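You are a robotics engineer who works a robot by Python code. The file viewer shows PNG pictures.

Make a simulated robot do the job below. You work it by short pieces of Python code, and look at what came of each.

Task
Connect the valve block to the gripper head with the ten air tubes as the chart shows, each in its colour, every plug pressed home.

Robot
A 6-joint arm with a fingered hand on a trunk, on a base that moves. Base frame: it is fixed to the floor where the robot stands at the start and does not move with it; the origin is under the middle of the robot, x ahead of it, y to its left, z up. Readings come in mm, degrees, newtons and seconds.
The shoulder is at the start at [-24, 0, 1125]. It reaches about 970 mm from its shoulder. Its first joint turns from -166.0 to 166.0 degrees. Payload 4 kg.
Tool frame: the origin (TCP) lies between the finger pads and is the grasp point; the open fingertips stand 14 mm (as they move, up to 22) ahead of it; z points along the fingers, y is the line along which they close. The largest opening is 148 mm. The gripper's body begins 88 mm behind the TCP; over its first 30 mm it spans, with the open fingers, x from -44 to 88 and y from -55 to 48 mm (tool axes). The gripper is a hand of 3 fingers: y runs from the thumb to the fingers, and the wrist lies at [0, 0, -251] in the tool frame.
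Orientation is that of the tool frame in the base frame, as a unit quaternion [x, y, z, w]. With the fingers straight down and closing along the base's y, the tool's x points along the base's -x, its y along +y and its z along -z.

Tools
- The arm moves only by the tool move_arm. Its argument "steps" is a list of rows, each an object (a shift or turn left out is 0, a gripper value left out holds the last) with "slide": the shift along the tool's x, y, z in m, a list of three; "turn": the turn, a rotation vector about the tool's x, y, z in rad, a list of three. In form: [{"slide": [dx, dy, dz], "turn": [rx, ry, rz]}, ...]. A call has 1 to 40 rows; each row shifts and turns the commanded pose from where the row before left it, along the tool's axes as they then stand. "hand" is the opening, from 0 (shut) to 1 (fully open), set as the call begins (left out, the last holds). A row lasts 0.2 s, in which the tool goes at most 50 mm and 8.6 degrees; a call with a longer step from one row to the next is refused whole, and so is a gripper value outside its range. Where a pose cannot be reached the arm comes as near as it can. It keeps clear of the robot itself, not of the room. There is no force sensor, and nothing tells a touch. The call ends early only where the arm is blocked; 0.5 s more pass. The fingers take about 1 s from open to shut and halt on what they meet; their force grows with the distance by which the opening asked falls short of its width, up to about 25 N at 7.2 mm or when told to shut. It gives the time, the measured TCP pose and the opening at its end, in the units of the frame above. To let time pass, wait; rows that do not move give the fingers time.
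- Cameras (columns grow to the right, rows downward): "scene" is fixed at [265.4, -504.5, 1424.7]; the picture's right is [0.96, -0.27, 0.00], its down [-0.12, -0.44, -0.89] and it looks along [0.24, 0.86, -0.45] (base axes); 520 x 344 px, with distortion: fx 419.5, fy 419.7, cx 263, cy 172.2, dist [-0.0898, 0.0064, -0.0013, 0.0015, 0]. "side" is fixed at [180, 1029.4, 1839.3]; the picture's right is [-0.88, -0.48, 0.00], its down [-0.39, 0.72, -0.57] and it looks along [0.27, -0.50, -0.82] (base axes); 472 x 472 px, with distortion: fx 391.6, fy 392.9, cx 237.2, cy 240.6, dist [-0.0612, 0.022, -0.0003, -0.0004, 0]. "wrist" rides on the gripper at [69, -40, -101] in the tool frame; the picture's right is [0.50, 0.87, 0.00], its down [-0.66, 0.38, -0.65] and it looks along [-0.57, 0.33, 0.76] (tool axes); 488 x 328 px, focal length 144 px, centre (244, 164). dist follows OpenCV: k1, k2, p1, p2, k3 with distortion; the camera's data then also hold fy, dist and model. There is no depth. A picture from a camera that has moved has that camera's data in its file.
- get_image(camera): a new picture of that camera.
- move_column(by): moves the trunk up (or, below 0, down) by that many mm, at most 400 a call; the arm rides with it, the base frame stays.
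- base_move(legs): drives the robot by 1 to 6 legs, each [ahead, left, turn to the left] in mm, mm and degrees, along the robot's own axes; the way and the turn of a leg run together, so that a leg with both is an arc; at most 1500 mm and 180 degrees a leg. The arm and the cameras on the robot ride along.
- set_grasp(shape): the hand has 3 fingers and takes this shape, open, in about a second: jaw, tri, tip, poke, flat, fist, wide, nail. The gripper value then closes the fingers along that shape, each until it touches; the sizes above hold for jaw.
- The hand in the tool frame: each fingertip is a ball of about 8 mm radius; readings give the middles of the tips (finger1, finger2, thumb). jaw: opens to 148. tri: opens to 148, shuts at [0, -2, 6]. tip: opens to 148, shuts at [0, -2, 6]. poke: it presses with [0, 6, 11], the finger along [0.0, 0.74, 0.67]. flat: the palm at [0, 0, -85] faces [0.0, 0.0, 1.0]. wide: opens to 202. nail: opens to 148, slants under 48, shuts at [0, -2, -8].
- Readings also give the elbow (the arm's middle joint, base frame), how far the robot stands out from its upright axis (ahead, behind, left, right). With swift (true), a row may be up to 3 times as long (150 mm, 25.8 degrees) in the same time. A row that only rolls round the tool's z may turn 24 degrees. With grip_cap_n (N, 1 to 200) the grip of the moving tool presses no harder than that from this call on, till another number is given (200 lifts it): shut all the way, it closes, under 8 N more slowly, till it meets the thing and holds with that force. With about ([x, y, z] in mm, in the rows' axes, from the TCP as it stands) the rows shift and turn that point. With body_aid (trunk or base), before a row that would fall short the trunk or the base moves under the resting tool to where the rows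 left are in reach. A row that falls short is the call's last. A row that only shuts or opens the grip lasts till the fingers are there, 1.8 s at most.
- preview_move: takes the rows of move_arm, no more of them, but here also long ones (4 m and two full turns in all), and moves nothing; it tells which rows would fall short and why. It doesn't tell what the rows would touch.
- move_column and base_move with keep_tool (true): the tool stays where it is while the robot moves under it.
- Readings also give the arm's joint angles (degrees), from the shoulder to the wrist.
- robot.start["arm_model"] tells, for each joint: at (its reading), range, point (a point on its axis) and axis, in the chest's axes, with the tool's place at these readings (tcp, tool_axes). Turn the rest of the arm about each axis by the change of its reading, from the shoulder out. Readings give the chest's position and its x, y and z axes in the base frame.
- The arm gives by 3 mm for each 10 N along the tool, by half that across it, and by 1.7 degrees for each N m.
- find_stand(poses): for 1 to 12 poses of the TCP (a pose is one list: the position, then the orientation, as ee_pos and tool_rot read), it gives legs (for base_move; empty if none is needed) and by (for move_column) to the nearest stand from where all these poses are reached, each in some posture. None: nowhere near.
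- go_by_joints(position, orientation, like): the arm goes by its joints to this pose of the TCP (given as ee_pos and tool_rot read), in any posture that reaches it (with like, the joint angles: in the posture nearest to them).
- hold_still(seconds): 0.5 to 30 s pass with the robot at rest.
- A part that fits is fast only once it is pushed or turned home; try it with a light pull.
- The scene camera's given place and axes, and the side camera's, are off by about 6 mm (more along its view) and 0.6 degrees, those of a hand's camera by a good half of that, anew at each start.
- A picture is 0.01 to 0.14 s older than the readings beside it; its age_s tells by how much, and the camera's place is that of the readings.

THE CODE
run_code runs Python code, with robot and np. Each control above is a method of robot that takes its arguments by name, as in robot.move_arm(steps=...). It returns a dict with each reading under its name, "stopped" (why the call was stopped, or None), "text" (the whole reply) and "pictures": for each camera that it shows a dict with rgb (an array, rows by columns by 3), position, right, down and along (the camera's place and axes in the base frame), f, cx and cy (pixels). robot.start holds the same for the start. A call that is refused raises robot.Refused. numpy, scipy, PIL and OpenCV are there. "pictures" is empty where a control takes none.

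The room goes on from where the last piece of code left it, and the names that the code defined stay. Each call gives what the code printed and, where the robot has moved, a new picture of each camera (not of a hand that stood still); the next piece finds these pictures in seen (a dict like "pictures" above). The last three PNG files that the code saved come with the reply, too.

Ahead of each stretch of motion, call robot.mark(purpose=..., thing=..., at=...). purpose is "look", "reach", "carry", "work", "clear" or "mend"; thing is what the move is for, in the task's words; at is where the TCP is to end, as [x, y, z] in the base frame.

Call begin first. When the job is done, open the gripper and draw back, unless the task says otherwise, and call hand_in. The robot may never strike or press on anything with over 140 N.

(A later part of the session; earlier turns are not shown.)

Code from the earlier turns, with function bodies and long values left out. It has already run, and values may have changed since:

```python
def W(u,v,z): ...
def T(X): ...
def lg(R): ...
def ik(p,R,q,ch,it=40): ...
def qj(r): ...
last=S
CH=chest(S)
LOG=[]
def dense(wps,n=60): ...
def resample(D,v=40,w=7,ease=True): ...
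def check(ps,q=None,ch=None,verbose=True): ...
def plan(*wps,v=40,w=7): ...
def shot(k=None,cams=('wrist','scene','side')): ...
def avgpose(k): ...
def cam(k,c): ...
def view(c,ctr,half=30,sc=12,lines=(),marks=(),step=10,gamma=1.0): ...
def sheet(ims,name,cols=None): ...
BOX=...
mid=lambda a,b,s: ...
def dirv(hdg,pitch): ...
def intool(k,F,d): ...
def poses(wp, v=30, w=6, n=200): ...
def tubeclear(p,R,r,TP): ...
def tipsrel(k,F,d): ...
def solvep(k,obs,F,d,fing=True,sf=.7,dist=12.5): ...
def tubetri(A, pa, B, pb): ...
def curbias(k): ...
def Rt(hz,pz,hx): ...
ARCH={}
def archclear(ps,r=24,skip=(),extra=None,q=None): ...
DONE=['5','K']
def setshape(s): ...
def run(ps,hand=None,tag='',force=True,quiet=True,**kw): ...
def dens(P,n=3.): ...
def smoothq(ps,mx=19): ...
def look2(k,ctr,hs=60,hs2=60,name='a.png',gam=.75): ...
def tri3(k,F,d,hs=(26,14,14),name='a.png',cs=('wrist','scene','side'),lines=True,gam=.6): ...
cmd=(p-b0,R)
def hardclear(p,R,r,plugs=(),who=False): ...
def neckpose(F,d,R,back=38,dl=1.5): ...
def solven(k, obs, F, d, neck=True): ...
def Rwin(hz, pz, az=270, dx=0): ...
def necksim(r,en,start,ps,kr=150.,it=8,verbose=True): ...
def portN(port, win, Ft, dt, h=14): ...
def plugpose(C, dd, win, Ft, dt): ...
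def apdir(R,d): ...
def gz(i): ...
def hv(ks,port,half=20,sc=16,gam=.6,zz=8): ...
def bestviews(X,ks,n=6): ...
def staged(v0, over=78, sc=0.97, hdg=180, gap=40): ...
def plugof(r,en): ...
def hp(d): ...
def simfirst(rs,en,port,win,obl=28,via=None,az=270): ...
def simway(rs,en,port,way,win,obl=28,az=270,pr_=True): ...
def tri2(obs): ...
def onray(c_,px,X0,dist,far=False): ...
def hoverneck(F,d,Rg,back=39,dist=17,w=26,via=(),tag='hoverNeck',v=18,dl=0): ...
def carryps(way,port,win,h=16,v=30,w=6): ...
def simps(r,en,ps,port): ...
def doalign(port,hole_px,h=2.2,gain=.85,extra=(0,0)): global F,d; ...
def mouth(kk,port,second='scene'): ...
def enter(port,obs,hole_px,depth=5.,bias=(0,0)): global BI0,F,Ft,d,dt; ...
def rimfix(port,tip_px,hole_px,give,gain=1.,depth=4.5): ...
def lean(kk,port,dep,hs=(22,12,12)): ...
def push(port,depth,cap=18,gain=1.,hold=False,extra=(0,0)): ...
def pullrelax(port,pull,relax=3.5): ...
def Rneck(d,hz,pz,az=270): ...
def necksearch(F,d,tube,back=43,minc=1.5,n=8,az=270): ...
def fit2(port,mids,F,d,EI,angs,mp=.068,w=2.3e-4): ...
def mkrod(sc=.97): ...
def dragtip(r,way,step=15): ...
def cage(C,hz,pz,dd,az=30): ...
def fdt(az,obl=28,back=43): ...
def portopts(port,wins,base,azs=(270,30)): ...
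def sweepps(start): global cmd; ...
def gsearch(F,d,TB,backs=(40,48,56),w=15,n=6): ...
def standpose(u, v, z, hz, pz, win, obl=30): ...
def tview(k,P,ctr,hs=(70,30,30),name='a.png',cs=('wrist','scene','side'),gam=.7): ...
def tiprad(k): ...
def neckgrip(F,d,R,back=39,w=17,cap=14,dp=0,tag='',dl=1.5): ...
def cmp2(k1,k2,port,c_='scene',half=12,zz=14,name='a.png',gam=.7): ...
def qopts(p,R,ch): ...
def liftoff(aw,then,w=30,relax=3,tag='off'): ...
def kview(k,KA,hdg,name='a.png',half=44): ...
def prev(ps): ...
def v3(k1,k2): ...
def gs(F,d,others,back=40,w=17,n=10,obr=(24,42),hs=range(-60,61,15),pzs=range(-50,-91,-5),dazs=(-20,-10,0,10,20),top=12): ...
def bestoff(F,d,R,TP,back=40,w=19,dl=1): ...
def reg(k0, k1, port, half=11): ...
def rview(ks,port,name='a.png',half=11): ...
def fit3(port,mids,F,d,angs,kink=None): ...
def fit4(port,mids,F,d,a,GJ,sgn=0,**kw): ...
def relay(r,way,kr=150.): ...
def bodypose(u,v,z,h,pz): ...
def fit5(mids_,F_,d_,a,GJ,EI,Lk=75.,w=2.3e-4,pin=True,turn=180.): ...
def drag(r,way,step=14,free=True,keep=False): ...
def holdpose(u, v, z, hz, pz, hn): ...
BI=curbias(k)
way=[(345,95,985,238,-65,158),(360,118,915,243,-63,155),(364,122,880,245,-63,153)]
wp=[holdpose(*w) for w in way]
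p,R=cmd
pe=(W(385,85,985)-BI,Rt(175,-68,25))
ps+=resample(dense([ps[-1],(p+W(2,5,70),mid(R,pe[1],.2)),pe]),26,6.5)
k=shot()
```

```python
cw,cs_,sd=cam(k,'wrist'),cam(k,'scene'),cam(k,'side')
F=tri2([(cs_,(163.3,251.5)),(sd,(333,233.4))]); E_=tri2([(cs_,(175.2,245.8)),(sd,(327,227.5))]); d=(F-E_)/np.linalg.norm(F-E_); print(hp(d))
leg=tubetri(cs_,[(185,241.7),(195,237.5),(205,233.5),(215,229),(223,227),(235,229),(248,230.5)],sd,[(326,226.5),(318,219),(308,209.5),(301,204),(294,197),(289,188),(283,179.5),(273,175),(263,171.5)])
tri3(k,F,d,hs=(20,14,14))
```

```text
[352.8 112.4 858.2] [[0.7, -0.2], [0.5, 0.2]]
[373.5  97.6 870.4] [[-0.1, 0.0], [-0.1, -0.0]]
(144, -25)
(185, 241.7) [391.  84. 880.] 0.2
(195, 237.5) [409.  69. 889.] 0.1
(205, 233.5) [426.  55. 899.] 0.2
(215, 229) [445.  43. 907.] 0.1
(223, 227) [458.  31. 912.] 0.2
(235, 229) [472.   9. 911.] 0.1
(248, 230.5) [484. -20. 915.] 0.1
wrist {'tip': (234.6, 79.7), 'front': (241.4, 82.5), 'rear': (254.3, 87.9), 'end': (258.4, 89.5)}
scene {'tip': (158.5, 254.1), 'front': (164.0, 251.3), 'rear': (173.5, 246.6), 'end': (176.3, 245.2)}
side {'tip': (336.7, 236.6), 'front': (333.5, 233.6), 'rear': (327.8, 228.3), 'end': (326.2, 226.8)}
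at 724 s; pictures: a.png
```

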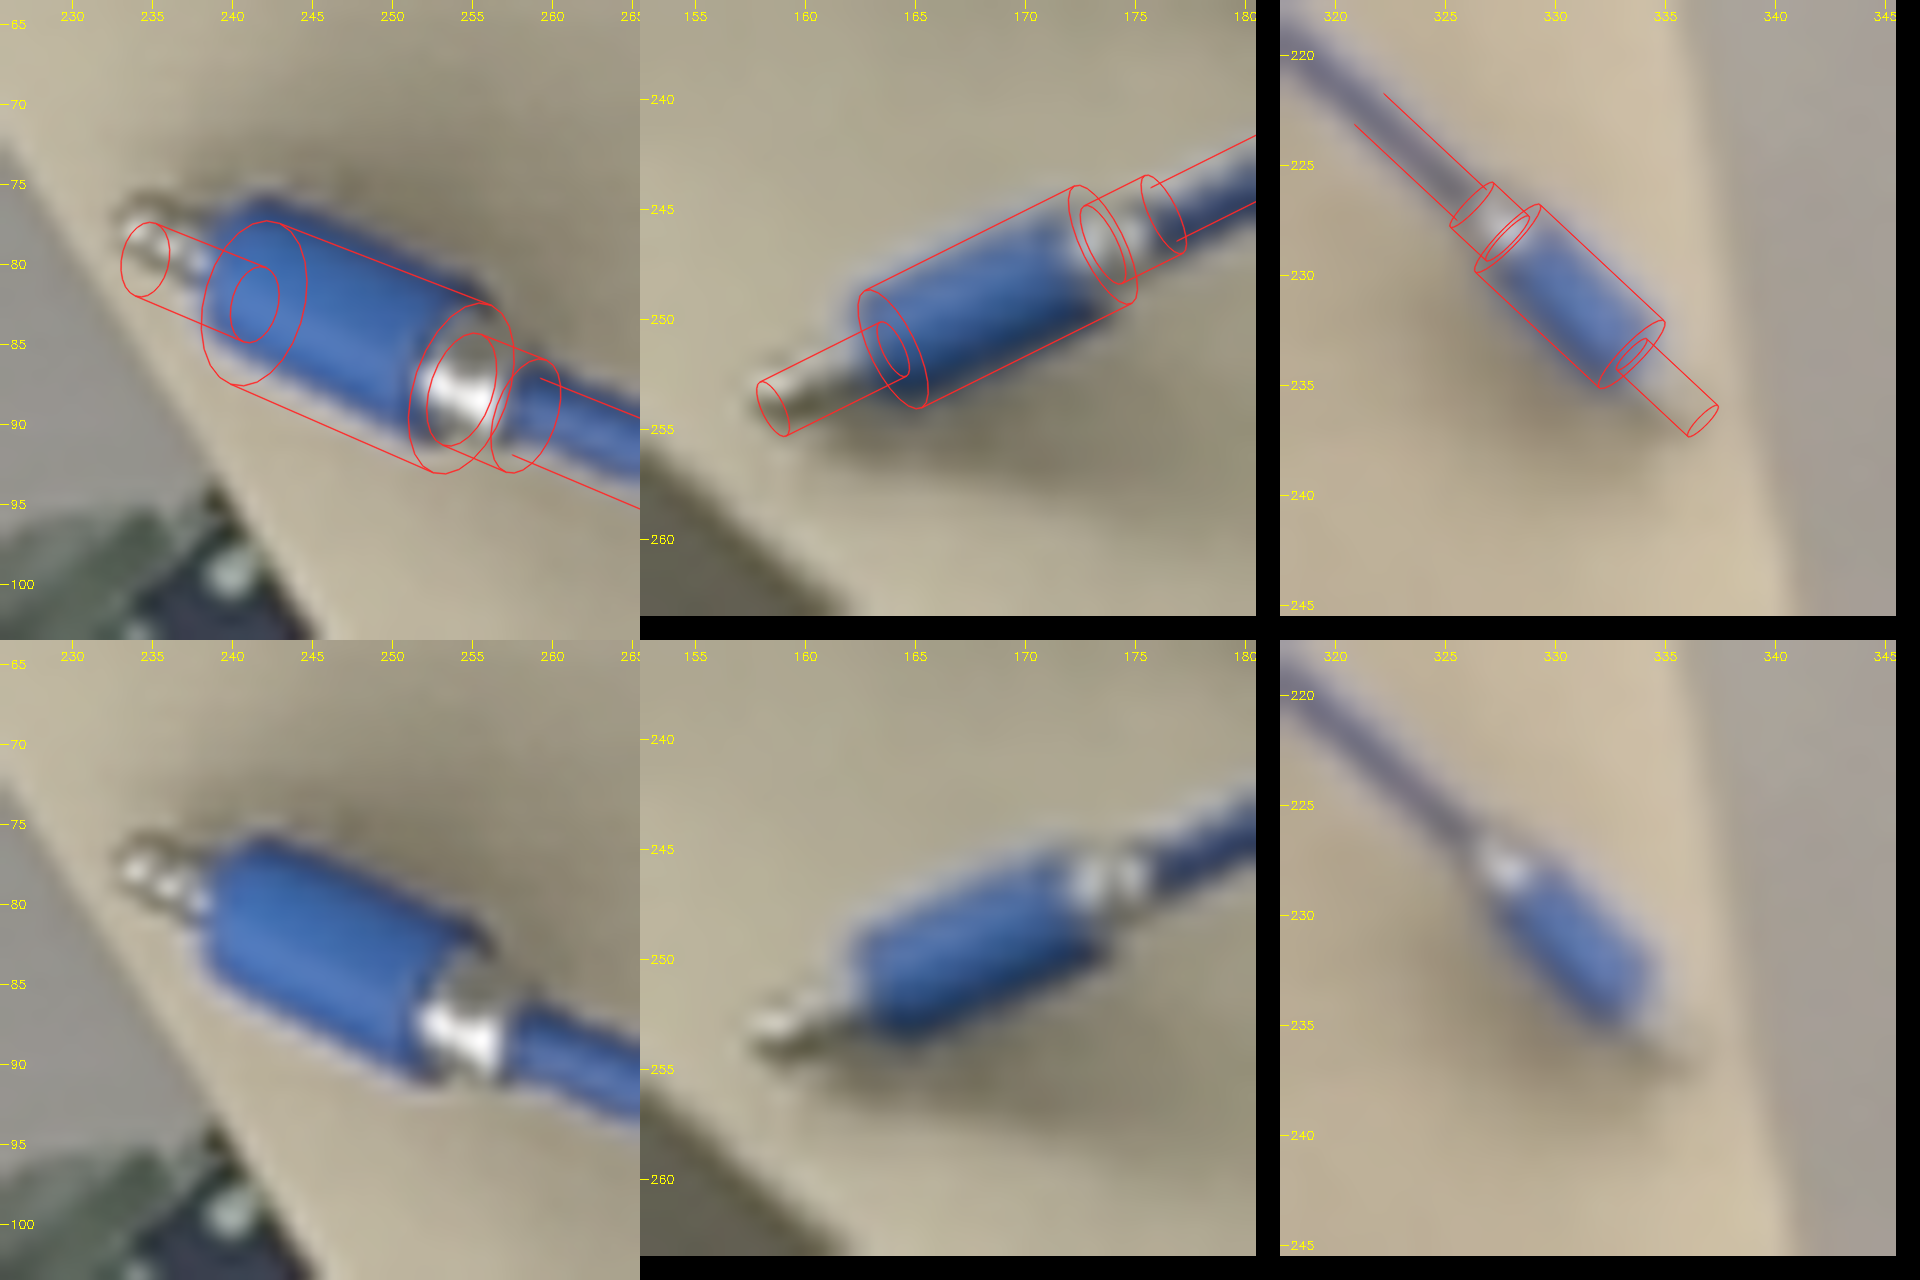

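```python
F,d=solvep(k,[('wrist','tip',(234,78.3)),('wrist','rear',(254,86.3)),('wrist','front',(241.2,81)),('scene','front',(163.5,251.2)),('scene','tip',(158.2,253.6)),('scene','end',(176,245.5)),('side','front',(333.3,233.5)),('side','end',(326.4,226.8))],F,d,fing=False); print(T(F).round(1),hp(d))
kn=tri2([(cs_,(194.3,233)),(sd,(311.5,224.3)),(cw,(292.5,72))]); gp=tri2([(cs_,(211.3,246)),(cw,(314,119))]); ck=tri2([(cs_,(177.5,223)),(sd,(313.5,242))])
print(BOX)
sheet([view(cw,np.array([300,80]),48,10,gamma=.8,step=10)],'a.png',1)
```

```text
res [-0.1 -0.2  0.2  0.7 -0.5  0.3  0.5 -0.2 -0.2  0.3  0.2 -0.3  0.3  1.3 -0.5  1. ]
[353.  114.1 857.7] (143, -24)
[423.3  94.6 881.9] [[-0.5, -0.1], [-0.1, 0.3], [1.0, 1.1]]
[424.2  32.  878.6] [[0.3, -0.1], [-0.6, -0.1]]
[423.2 157.6 878.8] [[0.4, -0.1], [0.3, 0.1]]
{'valve': ([650, -43, 850.0], [773, 237, 943]), 'head': ([448, -64, 850.0], [551, 256, 907]), 'plate': ([458, -70, 850.0], [573, 258, 863]), 'jaws': ([400, -60, 850.0], [450, 252, 893]), 'table': ([333, -1500, 780], [1045, 1500, 850.0]), 'wall': ([1040, -2000, 0], [1200, 2000, 2500])}
at 724 s; pictures: a.png
```

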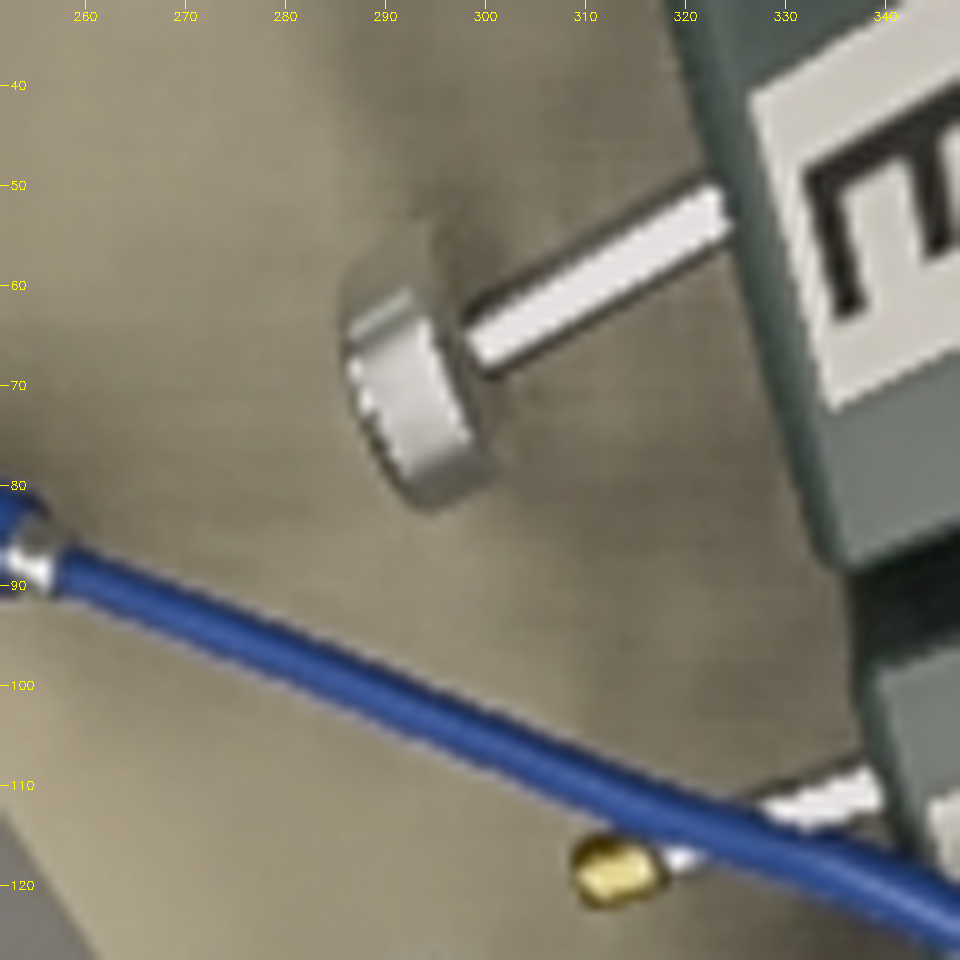

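```python
PINS=[]
for v_,r_ in ((96,11),(160,11),(32,5)):
    for a in np.radians(np.arange(0,360,30)):
        for u_ in (422,426): PINS.append(W(u_,v_+(r_-3)*np.cos(a),879+(r_-3)*np.sin(a)))
    PINS+=[W(u_,v_,879) for u_ in range(421,450,4)]
for v_ in (-47,-17,209,239):
    PINS+=[W(u_,v_,z_) for u_ in range(406,450,4) for z_ in (874,884)]
PINS=np.array(PINS)
def gs2(F,d,others,back=43,w=17,n=10,obr=(24,44),hs=range(-60,61,10),pzs=range(-45,-91,-5),dazs=(-20,-10,0,10,20),top=8,q0=None,gap=270):
    h_,p_=hp(d); res=[]
    for dh_ in hs:
        for pz in pzs:
            for daz in dazs:
                R=Rneck(d,h_+dh_,pz,gap+daz); ob=np.degrees(np.arccos(d@R[:,2]))
                if not obr[0]<=ob<=obr[1]: continue
                p,_=neckpose(F,d,R,back=back,dl=0); c=hardclear(p,R,8+w/2,DONE,True); t=float(tubeclear(p,R,8+w/2,others))
                res.append((round(min(c[0],t,top)-abs(daz)*.1-max(0,ob-34)*.15,1),c[0],round(t,1),round(ob),(h_+dh_)%360,pz,gap+daz,c[1:]))
    res.sort(reverse=True)
    for x in res[:n]:
        R=Rneck(d,*x[4:7]); p,_=neckpose(F,d,R,back=back,dl=0); q,ok=ik(p-BI,R,qj(last) if q0 is None else q0,CH); print('  ',x,ok,q.round(),archclear([(p,R)],16,q=q))
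BI=curbias(k)
gs2(F,d,PINS)
```

```text
(np.float64(3.3), 7.2, 4.6, 43, 103, -55, 270, ('table', 'f1.0')) True [ 28.  25. 139.  45.  44. -53.] [45]
   (np.float64(2.5), 6.1, 3.4, 40, 103, -50, 270, ('table', 'f1.0')) True [ 30.  28. 137.  44.  49. -60.] [47]
   (np.float64(2.4), 5.0, 4.1, 38, 103, -45, 260, ('table', 'f1.0')) True [ 31.  31. 134.  44.  53. -58.] [44]
   (np.float64(2.1), 8.4, 4.2, 41, 113, -60, 280, ('table', 'f1.0')) True [ 22.  23. 139.  37.  41. -44.] [43]
   (np.float64(2.0), 9.8, 5.3, 43, 123, -65, 290, ('table', 'f1.0')) True [ 17.  20. 139.  30.  37. -36.] [42]
   (np.float64(1.7), 6.1, 1.8, 35, 113, -50, 270, ('table', 'f1.0')) True [ 26.  29. 133.  37.  51. -47.] [40]
   (np.float64(0.3), 7.4, 0.9, 38, 113, -55, 270, ('table', 'f1.0')) True [ 24.  26. 136.  37.  46. -41.] [39]
   (np.float64(0.0), 6.1, 2.0, 40, 103, -50, 260, ('table', 'f1.0')) True [ 30.  28. 137.  44.  49. -50.] [42]
   (np.float64(-0.6), 10.1, 2.5, 41, 133, -65, 290, ('head', 'f0.12')) True [ 15.  21. 137.  24.  39. -24.] [35]
   (np.float64(-0.6), 7.5, 0.4, 34, 123, -55, 280, ('table', 'f1.0')) True [ 21.  26. 133.  30.  48. -36.] [35]
at 724 s; pictures: none, as the robot has not moved
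```

```python
p,R=avgpose(k); AO=np.vstack(list(ARCH.values()))
print(hardclear(p,R,82,DONE,True),tubeclear(p,R,82,AO),tubeclear(p,R,82,dens(leg,4)))
Rg=Rneck(d,103,-52,269); pg,_=neckpose(F,d,Rg,back=43.5,dl=0); ad=apdir(Rg,d); print(T(ad).round(2),np.degrees(np.arccos(d@Rg[:,2])))
for t in (40,25,17,12,8,4,0): print(t,[(hardclear(pg+ad*t,Rg,r_,DONE,True),round(float(tubeclear(pg+ad*t,Rg,r_,PINS)),1),round(float(tubeclear(pg+ad*t,Rg,r_,F-np.arange(30,120,3)[:,None]*d)),1)) for r_ in (19,16.5,11)])
```

```text
(14.2, 'plugE', 'f0.5') 11.855919149652 43.928321244835175
[-0.18 -0.44  0.88] 41.13438600618512
40 [((40.3, 'table', 'f1.0'), 28.5, 19.6), ((41.8, 'table', 'f1.0'), 29.3, 19.6), ((43.8, 'head', 'f1.12'), 30.9, 20.1)]
25 [((27.1, 'table', 'f1.0'), 19.3, 9.4), ((28.7, 'table', 'f1.0'), 20.1, 8.6), ((32.0, 'table', 'f1.0'), 21.6, 7.9)]
17 [((20.1, 'table', 'f1.0'), 14.6, 5.7), ((21.6, 'table', 'f1.0'), 15.1, 4.2), ((25.0, 'table', 'f1.0'), 16.2, 2.2)]
12 [((15.7, 'table', 'f1.0'), 11.7, 4.6), ((17.2, 'table', 'f1.0'), 12.2, 2.7), ((20.6, 'table', 'f1.0'), 13.0, -0.6)]
8 [((12.2, 'table', 'f1.0'), 9.4, 4.5), ((13.7, 'table', 'f1.0'), 9.8, 2.4), ((17.1, 'table', 'f1.0'), 10.6, -2.1)]
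4 [((8.7, 'table', 'f1.0'), 6.8, 5.1), ((10.2, 'table', 'f1.0'), 7.6, 2.8), ((13.6, 'table', 'f1.0'), 8.3, -2.2)]
0 [((5.2, 'table', 'f1.0'), 4.4, 2.8), ((6.7, 'table', 'f1.0'), 5.0, 0.9), ((10.1, 'table', 'f1.0'), 6.2, -3.2)]
at 724 s; pictures: none, as the robot has not moved
```

```python
robot.mark(purpose='reach',thing='free plug of the blue tube from port 9',at=[float(x) for x in pg-BI])
setshape('jaw')
k=hoverneck(F,d,Rg,back=43.5,dist=19,w=22,tag='hoverD2',v=18)
print(T(curbias(k)).round(1)); tipsrel(k,F,d)
tri3(k,F,d,hs=(26,14,14))
```

```text
rows 15 hard 21.9 arch 48
t=728.2 stop: None TCP(uvz) [381.61  77.22 897.1 ] err(uvz) [ 7.25 -0.69 -4.23] rot [ 0.1   0.23 -0.21] w 21.7 [[16.1, 8.9, 6.7], [-15.9, 9.8, 5.4], [0.0, -18.6, 6.2]] q [ 30.  25. 136.  42.  49. -54.]
[ 7.2 -0.3 -4.2]
tips: dist to axis [19.5 18.5 31.2] along [-58.  -59.1 -40.1]
wrist {'tip': (216.7, 109.6), 'front': (223.1, 117.2), 'rear': (235.4, 131.7), 'end': (239.2, 136.3)}
scene {'tip': (158.2, 253.7), 'front': (163.7, 251.2), 'rear': (173.3, 246.7), 'end': (176.1, 245.4)}
side {'tip': (336.7, 237.2), 'front': (333.4, 234.1), 'rear': (327.8, 228.8), 'end': (326.2, 227.3)}
at 728 s; pictures: scene, wrist, side, a.png
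```

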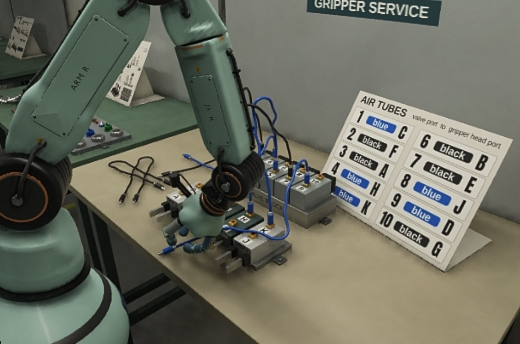

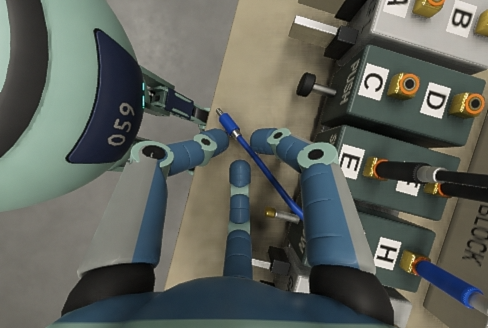

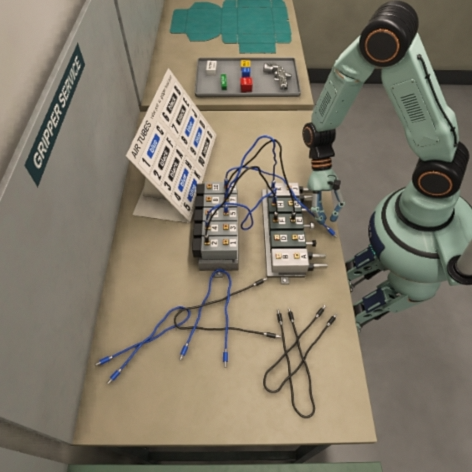

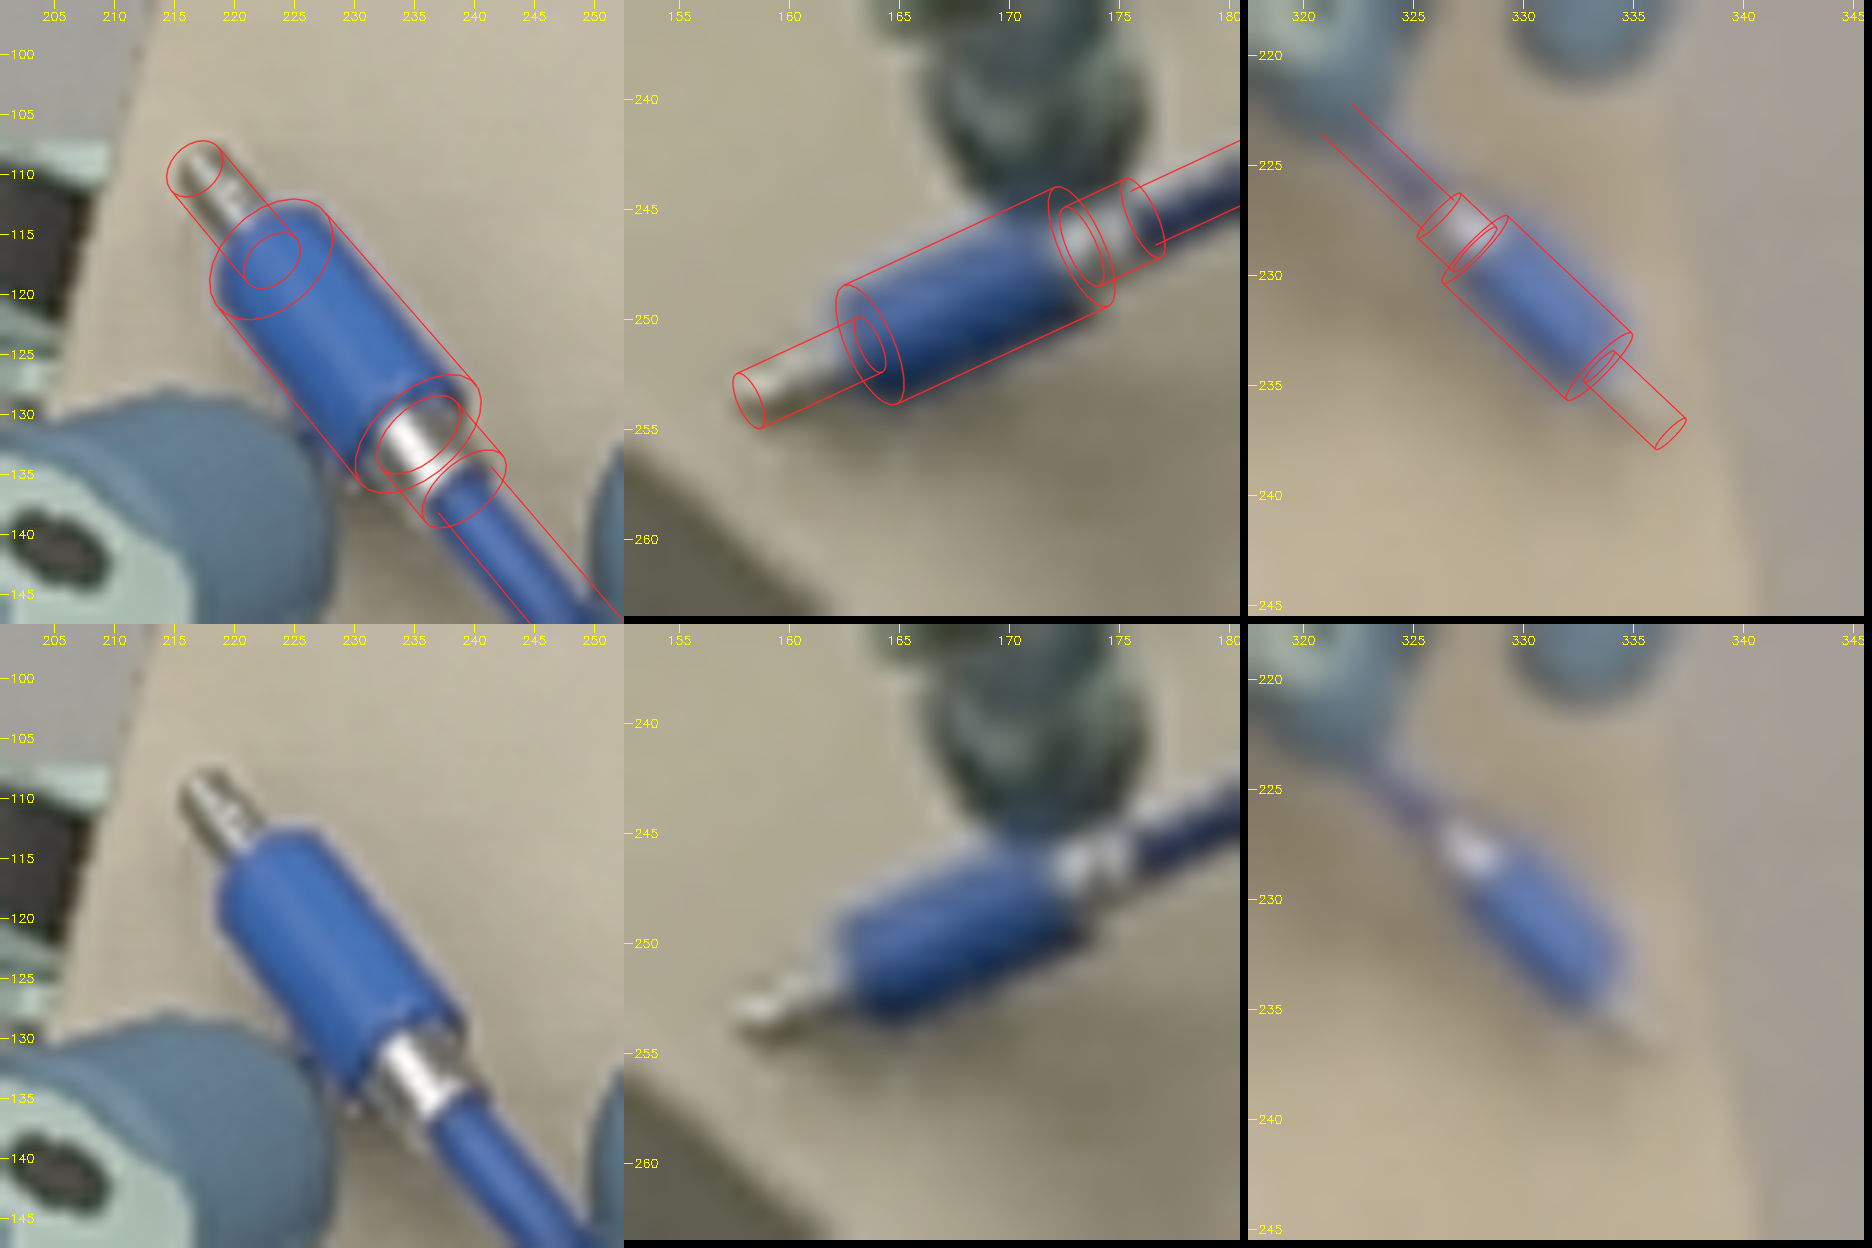

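```python
F,d=solvep(k,[('wrist','tip',(217,109.6)),('wrist','rear',(234.8,131.8)),('wrist','front',(223,117.5)),('wrist','end',(238.7,136.5)),('scene','front',(163.5,251.2)),('scene','tip',(158.2,253.6)),('scene','end',(176,245.5)),('side','front',(333.3,233.7)),('side','end',(326.4,226.9))],F,d,fing=False); print(T(F).round(1),hp(d))
BI=curbias(k)
k=neckgrip(F,d,Rg,back=43,w=17,cap=14,dl=0,tag='D'); print(last['grip_width'])
tri3(k,F,d,hs=(30,14,14))
```

```text
res [-0.3 -0.   0.1  0.3  0.1 -0.4 -0.3  0.1  0.6 -0.2  0.   0.2 -0.  -0.3  0.3  0.7 -0.1  0.3]
[352.9 114.  857.9] (142, -25)
(7.1, 'table', 'f1.0') [  2.9   8.8 -16.3]
t=729.5 stop: None TCP(uvz) [383.54  86.58 881.2 ] err(uvz) [ 6.24 -0.13 -3.81] rot [ 0.04  0.09 -0.25] w 18.0 [[13.9, 8.2, 6.2], [-14.3, 7.8, 5.5], [-0.3, -16.4, 5.8]] q [ 28.  28. 136.  45.  47. -56.]
tips: dist to axis [15.  15.7 12.7] along [-47.8 -47.8 -32.2]
t=730.8 stop: None TCP(uvz) [383.54  86.58 881.4 ] err(uvz) [ 6.24 -0.13 -3.61] rot [-0.03  0.21 -0.3 ] w 0.0 [[8.5, 6.1, 6.9], [-8.5, 5.3, 7.7], [0.3, -5.8, 6.6]] q [ 28.  28. 136.  44.  47. -56.]
tips: dist to axis [ 9.7 10.   4.3] along [-45.8 -44.5 -38.3]
0.0
wrist {'tip': (209.8, 112.2), 'front': (216.4, 120.9), 'rear': (229.2, 137.6), 'end': (233.3, 142.8)}
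scene {'tip': (158.2, 253.7), 'front': (163.7, 251.1), 'rear': (173.2, 246.7), 'end': (176.0, 245.4)}
side {'tip': (336.6, 237.2), 'front': (333.5, 234.1), 'rear': (327.9, 228.6), 'end': (326.3, 227.1)}
at 731 s; pictures: scene, wrist, side, a.png
```

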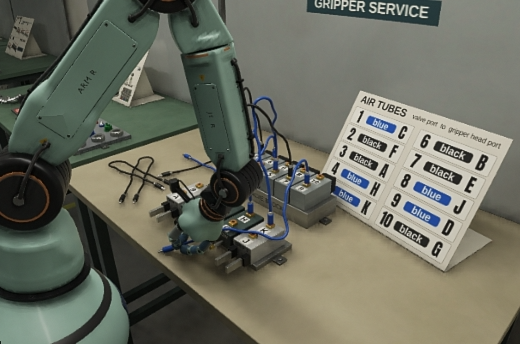

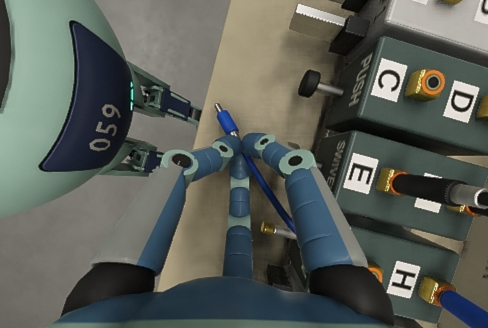

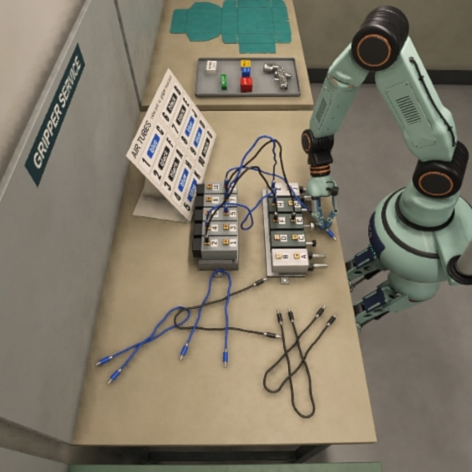

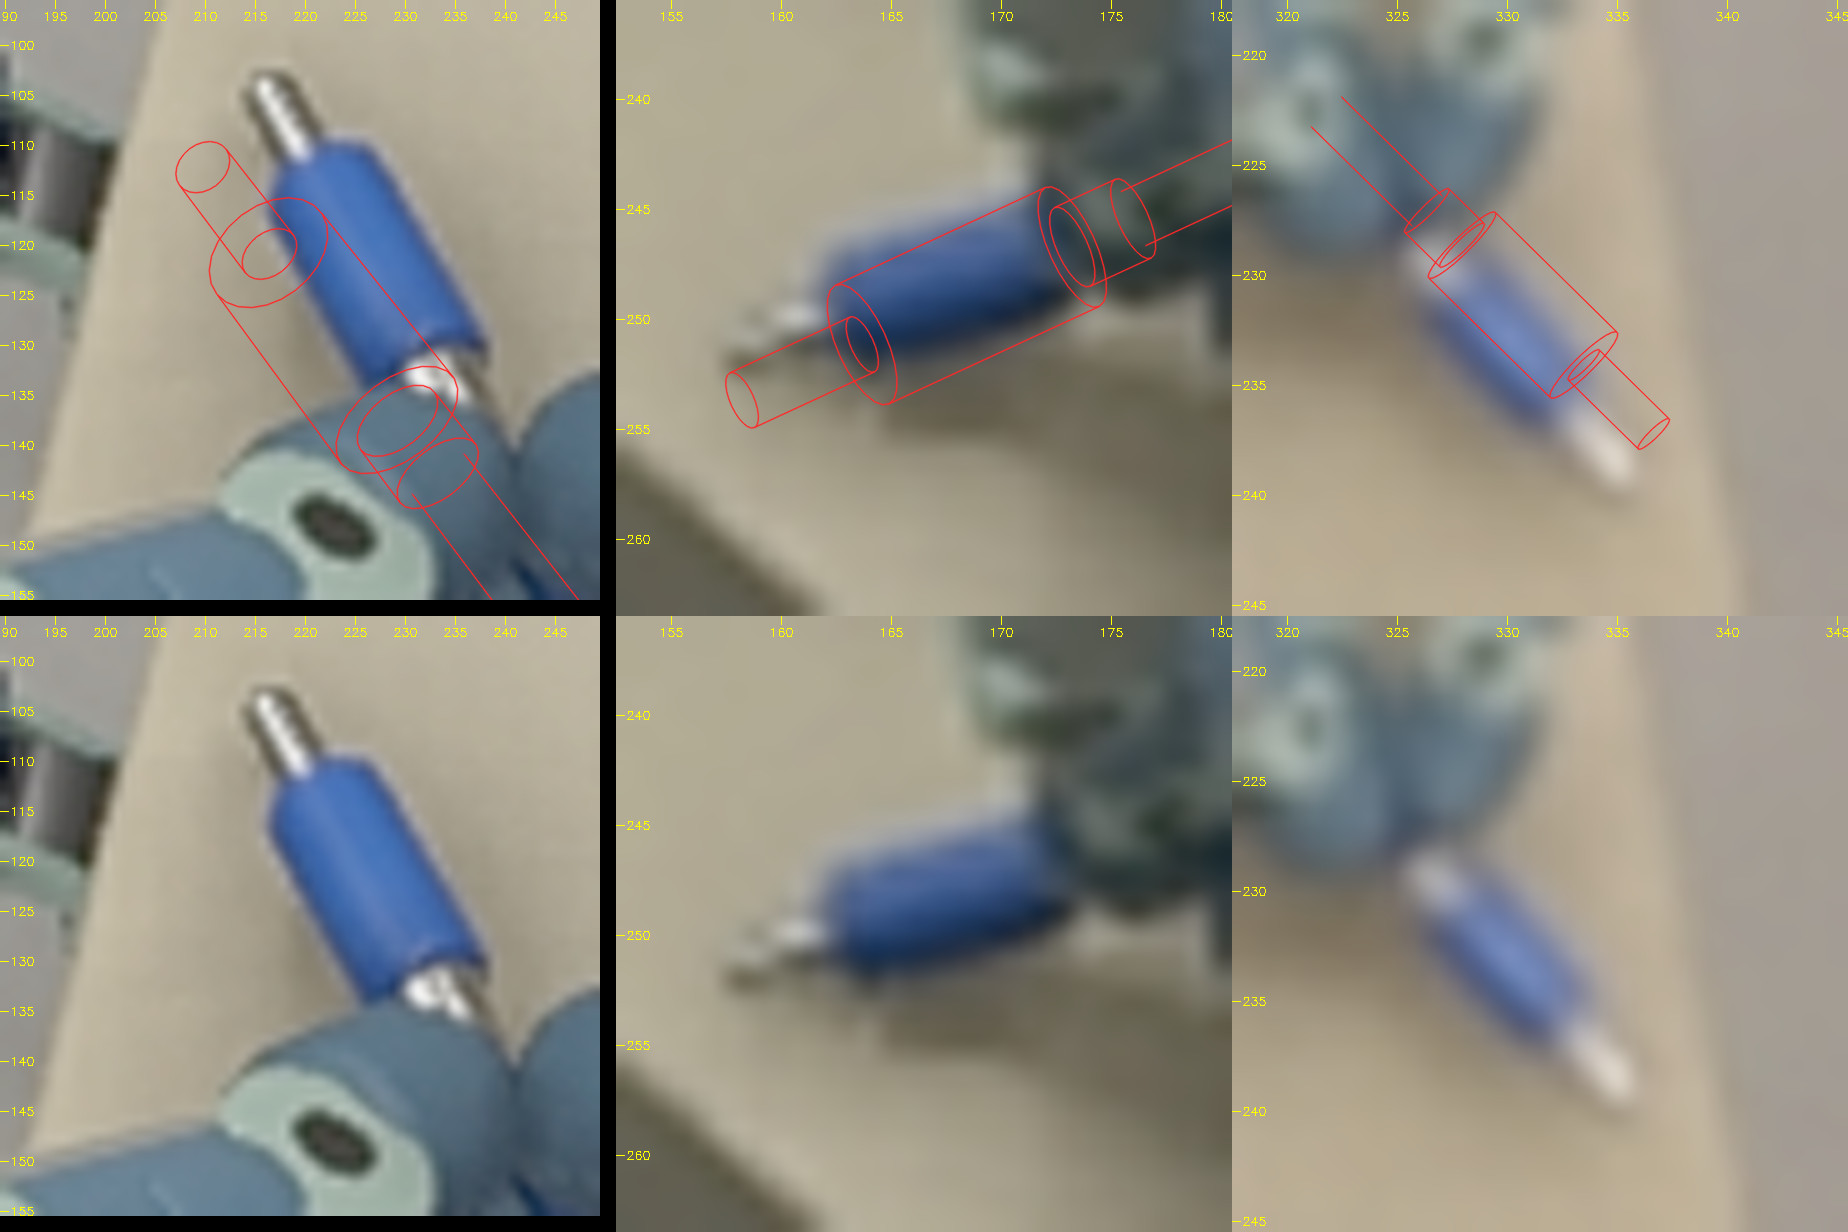

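```python
print(LOG[-1].keys())
for i,L in enumerate(LOG):
    t=L.get('tag','')
    if t.startswith('shutNeck') or t.startswith('ontoNeck') or t.startswith('align') :
        r_=L['r'] if 'r' in L else L
        print(i,t,r_['grip_width'],r_['fingertips'])
```

```text
dict_keys(['tag', 'r', 'cmd', 'pics'])
70 alignK 11.4 [[10.9, 6.8, 6.9], [-11.1, 6.8, 5.9], [-0.3, -13.8, 5.1]]
72 alignK 10.1 [[11.1, 4.7, 7.3], [-11.5, 7.3, 5.8], [0.2, -13.2, 4.3]]
94 align5 9.3 [[11.2, 4.6, 5.5], [-11.1, 6.9, 6.3], [0.1, -10.9, 5.0]]
120 alignH 8.9 [[10.0, 6.5, 5.9], [-12.0, 6.9, 5.7], [-0.3, -8.5, 5.4]]
141 alignH 9.6 [[12.3, 6.5, 6.5], [-12.6, 7.3, 6.4], [0.1, -11.0, 5.3]]
163 align4 12.8 [[13.1, 8.4, 4.8], [-10.8, 6.6, 5.3], [-0.3, -11.9, 4.4]]
202 alignF 7.8 [[10.3, 6.1, 6.2], [-10.2, 5.9, 5.5], [0.4, -11.8, 6.1]]
204 ontoNeck 16.9 [[13.3, 7.9, 5.7], [-14.5, 7.5, 6.2], [-0.2, -17.3, 6.5]]
205 shutNeck 0.0 [[7.8, 1.4, 9.1], [-9.4, 3.2, 8.1], [-0.3, -8.2, 5.4]]
207 alignF 0.0 [[6.2, 0.6, 7.3], [-9.1, 2.7, 7.8], [0.1, -6.8, 5.2]]
218 ontoNeck 15.5 [[7.5, 4.4, 3.0], [-9.1, 6.0, 3.4], [-0.3, -9.6, 4.4]]
219 shutNeck 11.2 [[2.7, 1.7, 1.1], [-7.9, 7.0, 2.9], [-0.4, -8.9, 4.4]]
221 ontoNeck 17.5 [[15.8, 9.4, 5.9], [-14.7, 9.1, 6.2], [-0.1, -16.8, 5.4]]
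222 shutNeck 0.1 [[4.5, 2.5, 7.3], [-7.4, 6.4, 7.8], [0.3, -8.7, 7.1]]
225 align2 0.1 [[3.1, 2.8, 6.1], [-7.4, 6.0, 8.3], [0.3, -8.7, 7.1]]
235 align2 0.1 [[3.1, 2.8, 6.1], [-6.8, 6.1, 7.9], [-0.3, -7.2, 7.1]]
265 ontoNeck 15.9 [[14.0, 7.8, 5.9], [-12.2, 4.9, 4.6], [0.3, -17.0, 5.6]]
266 shutNeck 0.0 [[7.9, 3.3, 7.2], [-8.6, 2.0, 6.9], [-0.2, -7.9, 5.0]]
268 alignE 0.0 [[7.9, 3.3, 7.2], [-7.5, 3.1, 7.8], [-0.5, -7.2, 4.6]]
286 ontoNeck7 16.6 [[15.3, 9.7, 5.6], [-14.6, 7.7, 6.1], [-0.3, -15.8, 5.9]]
287 shutNeck7 0.1 [[9.9, 4.5, 6.8], [-8.6, 5.0, 8.1], [0.3, -8.8, 7.5]]
290 align7 0.1 [[7.2, 2.9, 6.0], [-8.4, 5.1, 8.6], [-0.1, -8.1, 7.5]]
313 ontoNeck9 15.9 [[14.3, 4.9, 6.3], [-13.6, 8.7, 6.3], [0.3, -16.8, 6.3]]
314 shutNeck9 0.0 [[6.1, 3.6, 8.3], [-5.6, 4.7, 7.8], [-0.5, -6.0, 8.0]]
318 ontoNeck9b 18.1 [[14.1, 8.4, 6.1], [-14.3, 9.2, 5.9], [-0.2, -16.8, 6.3]]
319 shutNeck9b 0.0 [[9.6, 4.0, 8.5], [-10.1, 4.7, 8.6], [0.4, -7.2, 6.7]]
323 align9 0.0 [[7.0, 4.2, 8.6], [-7.0, 3.4, 7.4], [0.3, -1.6, 6.6]]
345 ontoNeckD 18.0 [[13.9, 8.2, 6.2], [-14.3, 7.8, 5.5], [-0.3, -16.4, 5.8]]
346 shutNeckD 0.0 [[8.5, 6.1, 6.9], [-8.5, 5.3, 7.7], [0.3, -5.8, 6.6]]
at 731 s; pictures: none, as the robot has not moved
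```

```python
k=shot()
F,d=solven(k,[('wrist','tip',(216.5,105)),('wrist','front',(222.5,114.5)),('wrist','rear',(232.3,131.5)),('scene','front',(163.2,249.3)),('scene','tip',(158.2,251.2)),('scene','rear',(172.5,246.3),.6),('side','front',(332.3,235.8)),('side','tip',(335,239),.5),('side','rear',(327.2,230.3),.5)],F,d,neck=False); print(T(F).round(1),hp(d))
Ft,dt=intool(k,F,d); tipsrel(k,F,d)
for zz in (-4,2,7,12): print(zz,(Ft+dt*(zz-Ft[2])/dt[2]).round(1))
tri3(k,F,d,hs=(40,14,14))
```

```text
res [ 0.6  0.6 -0.7 -0.1  0.6  1.2  0.1 -0.7 -0.6  0.2 -0.1 -1.6  1.   1.4  0.9  1.4  0.9 -0.3  0.  -0.  -0. ] back 45.2
[356.7 121.6 857.3] (135, -26)
in tool F [  6.67 -24.59  43.27] d [ 0.07 -0.57  0.82] a' 55 az -83
tips: dist to axis [ 6.9 12.5  6.5] along [-47.1 -47.2 -41.2]
-4 [ 2.5  8.3 -4. ]
2 [3.1 4.1 2. ]
7 [3.5 0.6 7. ]
12 [ 3.9 -2.9 12. ]
wrist {'tip': (216.8, 105.3), 'front': (222.2, 114.5), 'rear': (232.6, 132.1), 'end': (235.9, 137.7)}
scene {'tip': (158.0, 251.3), 'front': (163.2, 249.1), 'rear': (172.4, 245.3), 'end': (175.1, 244.2)}
side {'tip': (335.5, 239.7), 'front': (332.6, 236.2), 'rear': (327.6, 230.1), 'end': (326.2, 228.4)}
at 731 s; pictures: a.png
```

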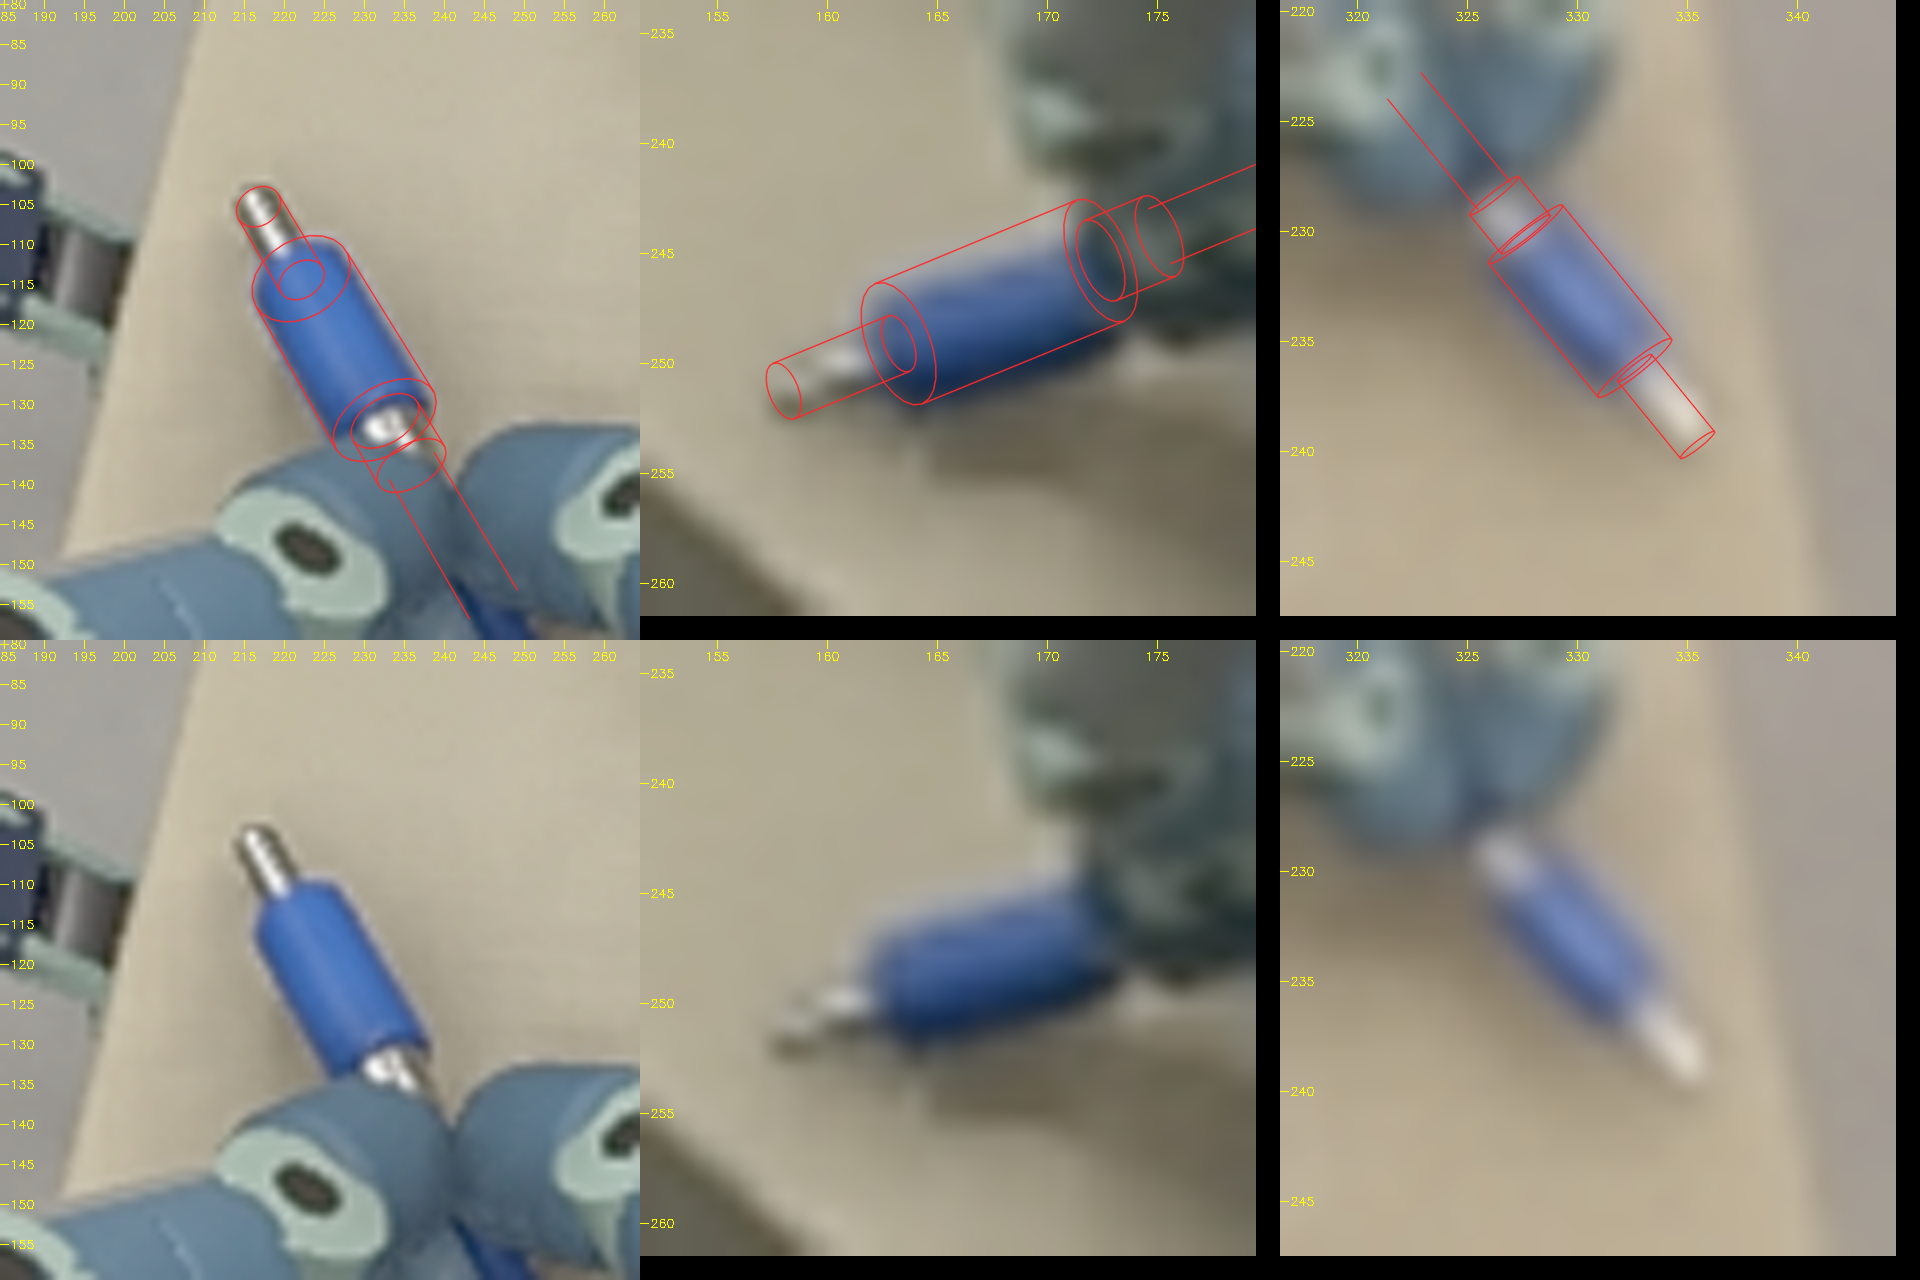

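```python
tipP=F+14*d; tipP[2]=852.5
d2=dirv(128,-34); F2=tipP-14*d2
R2=Rneck(d2,104,-54,270); p2,_=neckpose(F2,d2,R2,back=43.5,dl=-.5)
print(np.degrees(np.arccos(d2@R2[:,2])),np.degrees(np.linalg.norm(lg(R2@cmd[1].T))),T(p2-BI-cmd[0]).round(1),hardclear(p2,R2,12,DONE,True),tubeclear(p2,R2,12,PINS))
robot.mark(purpose='mend',thing='grip on the free plug of the blue tube from port 9',at=[float(x) for x in p2-BI])
k=run([cmd]+plan((p2-BI,R2),v=5,w=3),hand=8/148,tag='ringD'); print(last['fingertips'])
tri3(k,F2,d2,hs=(40,14,14))
```

```text
26.16035311827655 11.911213081107835 [-6.   3.   8.5] (18.7, 'table', 'f1.0') 13.384310760077014
t=733.0 stop: None TCP(uvz) [378.17  90.51 889.7 ] err(uvz) [ 6.9   0.81 -3.84] rot [ 0.17  0.06 -0.12] w 8.6 [[11.5, 5.8, 6.3], [-11.2, 6.6, 6.2], [0.3, -12.4, 5.8]] q [ 27.  25. 139.  44.  46. -42.]
[[11.5, 5.8, 6.3], [-11.2, 6.6, 6.2], [0.3, -12.4, 5.8]]
wrist {'tip': (220.2, 114.8), 'front': (224.1, 122.6), 'rear': (232.0, 138.1), 'end': (234.6, 143.2)}
scene {'tip': (157.9, 250.8), 'front': (162.5, 248.4), 'rear': (170.5, 244.1), 'end': (172.9, 242.9)}
side {'tip': (335.5, 239.5), 'front': (333.3, 235.6), 'rear': (329.5, 228.8), 'end': (328.3, 226.9)}
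at 733 s; pictures: scene, wrist, side, a.png
```

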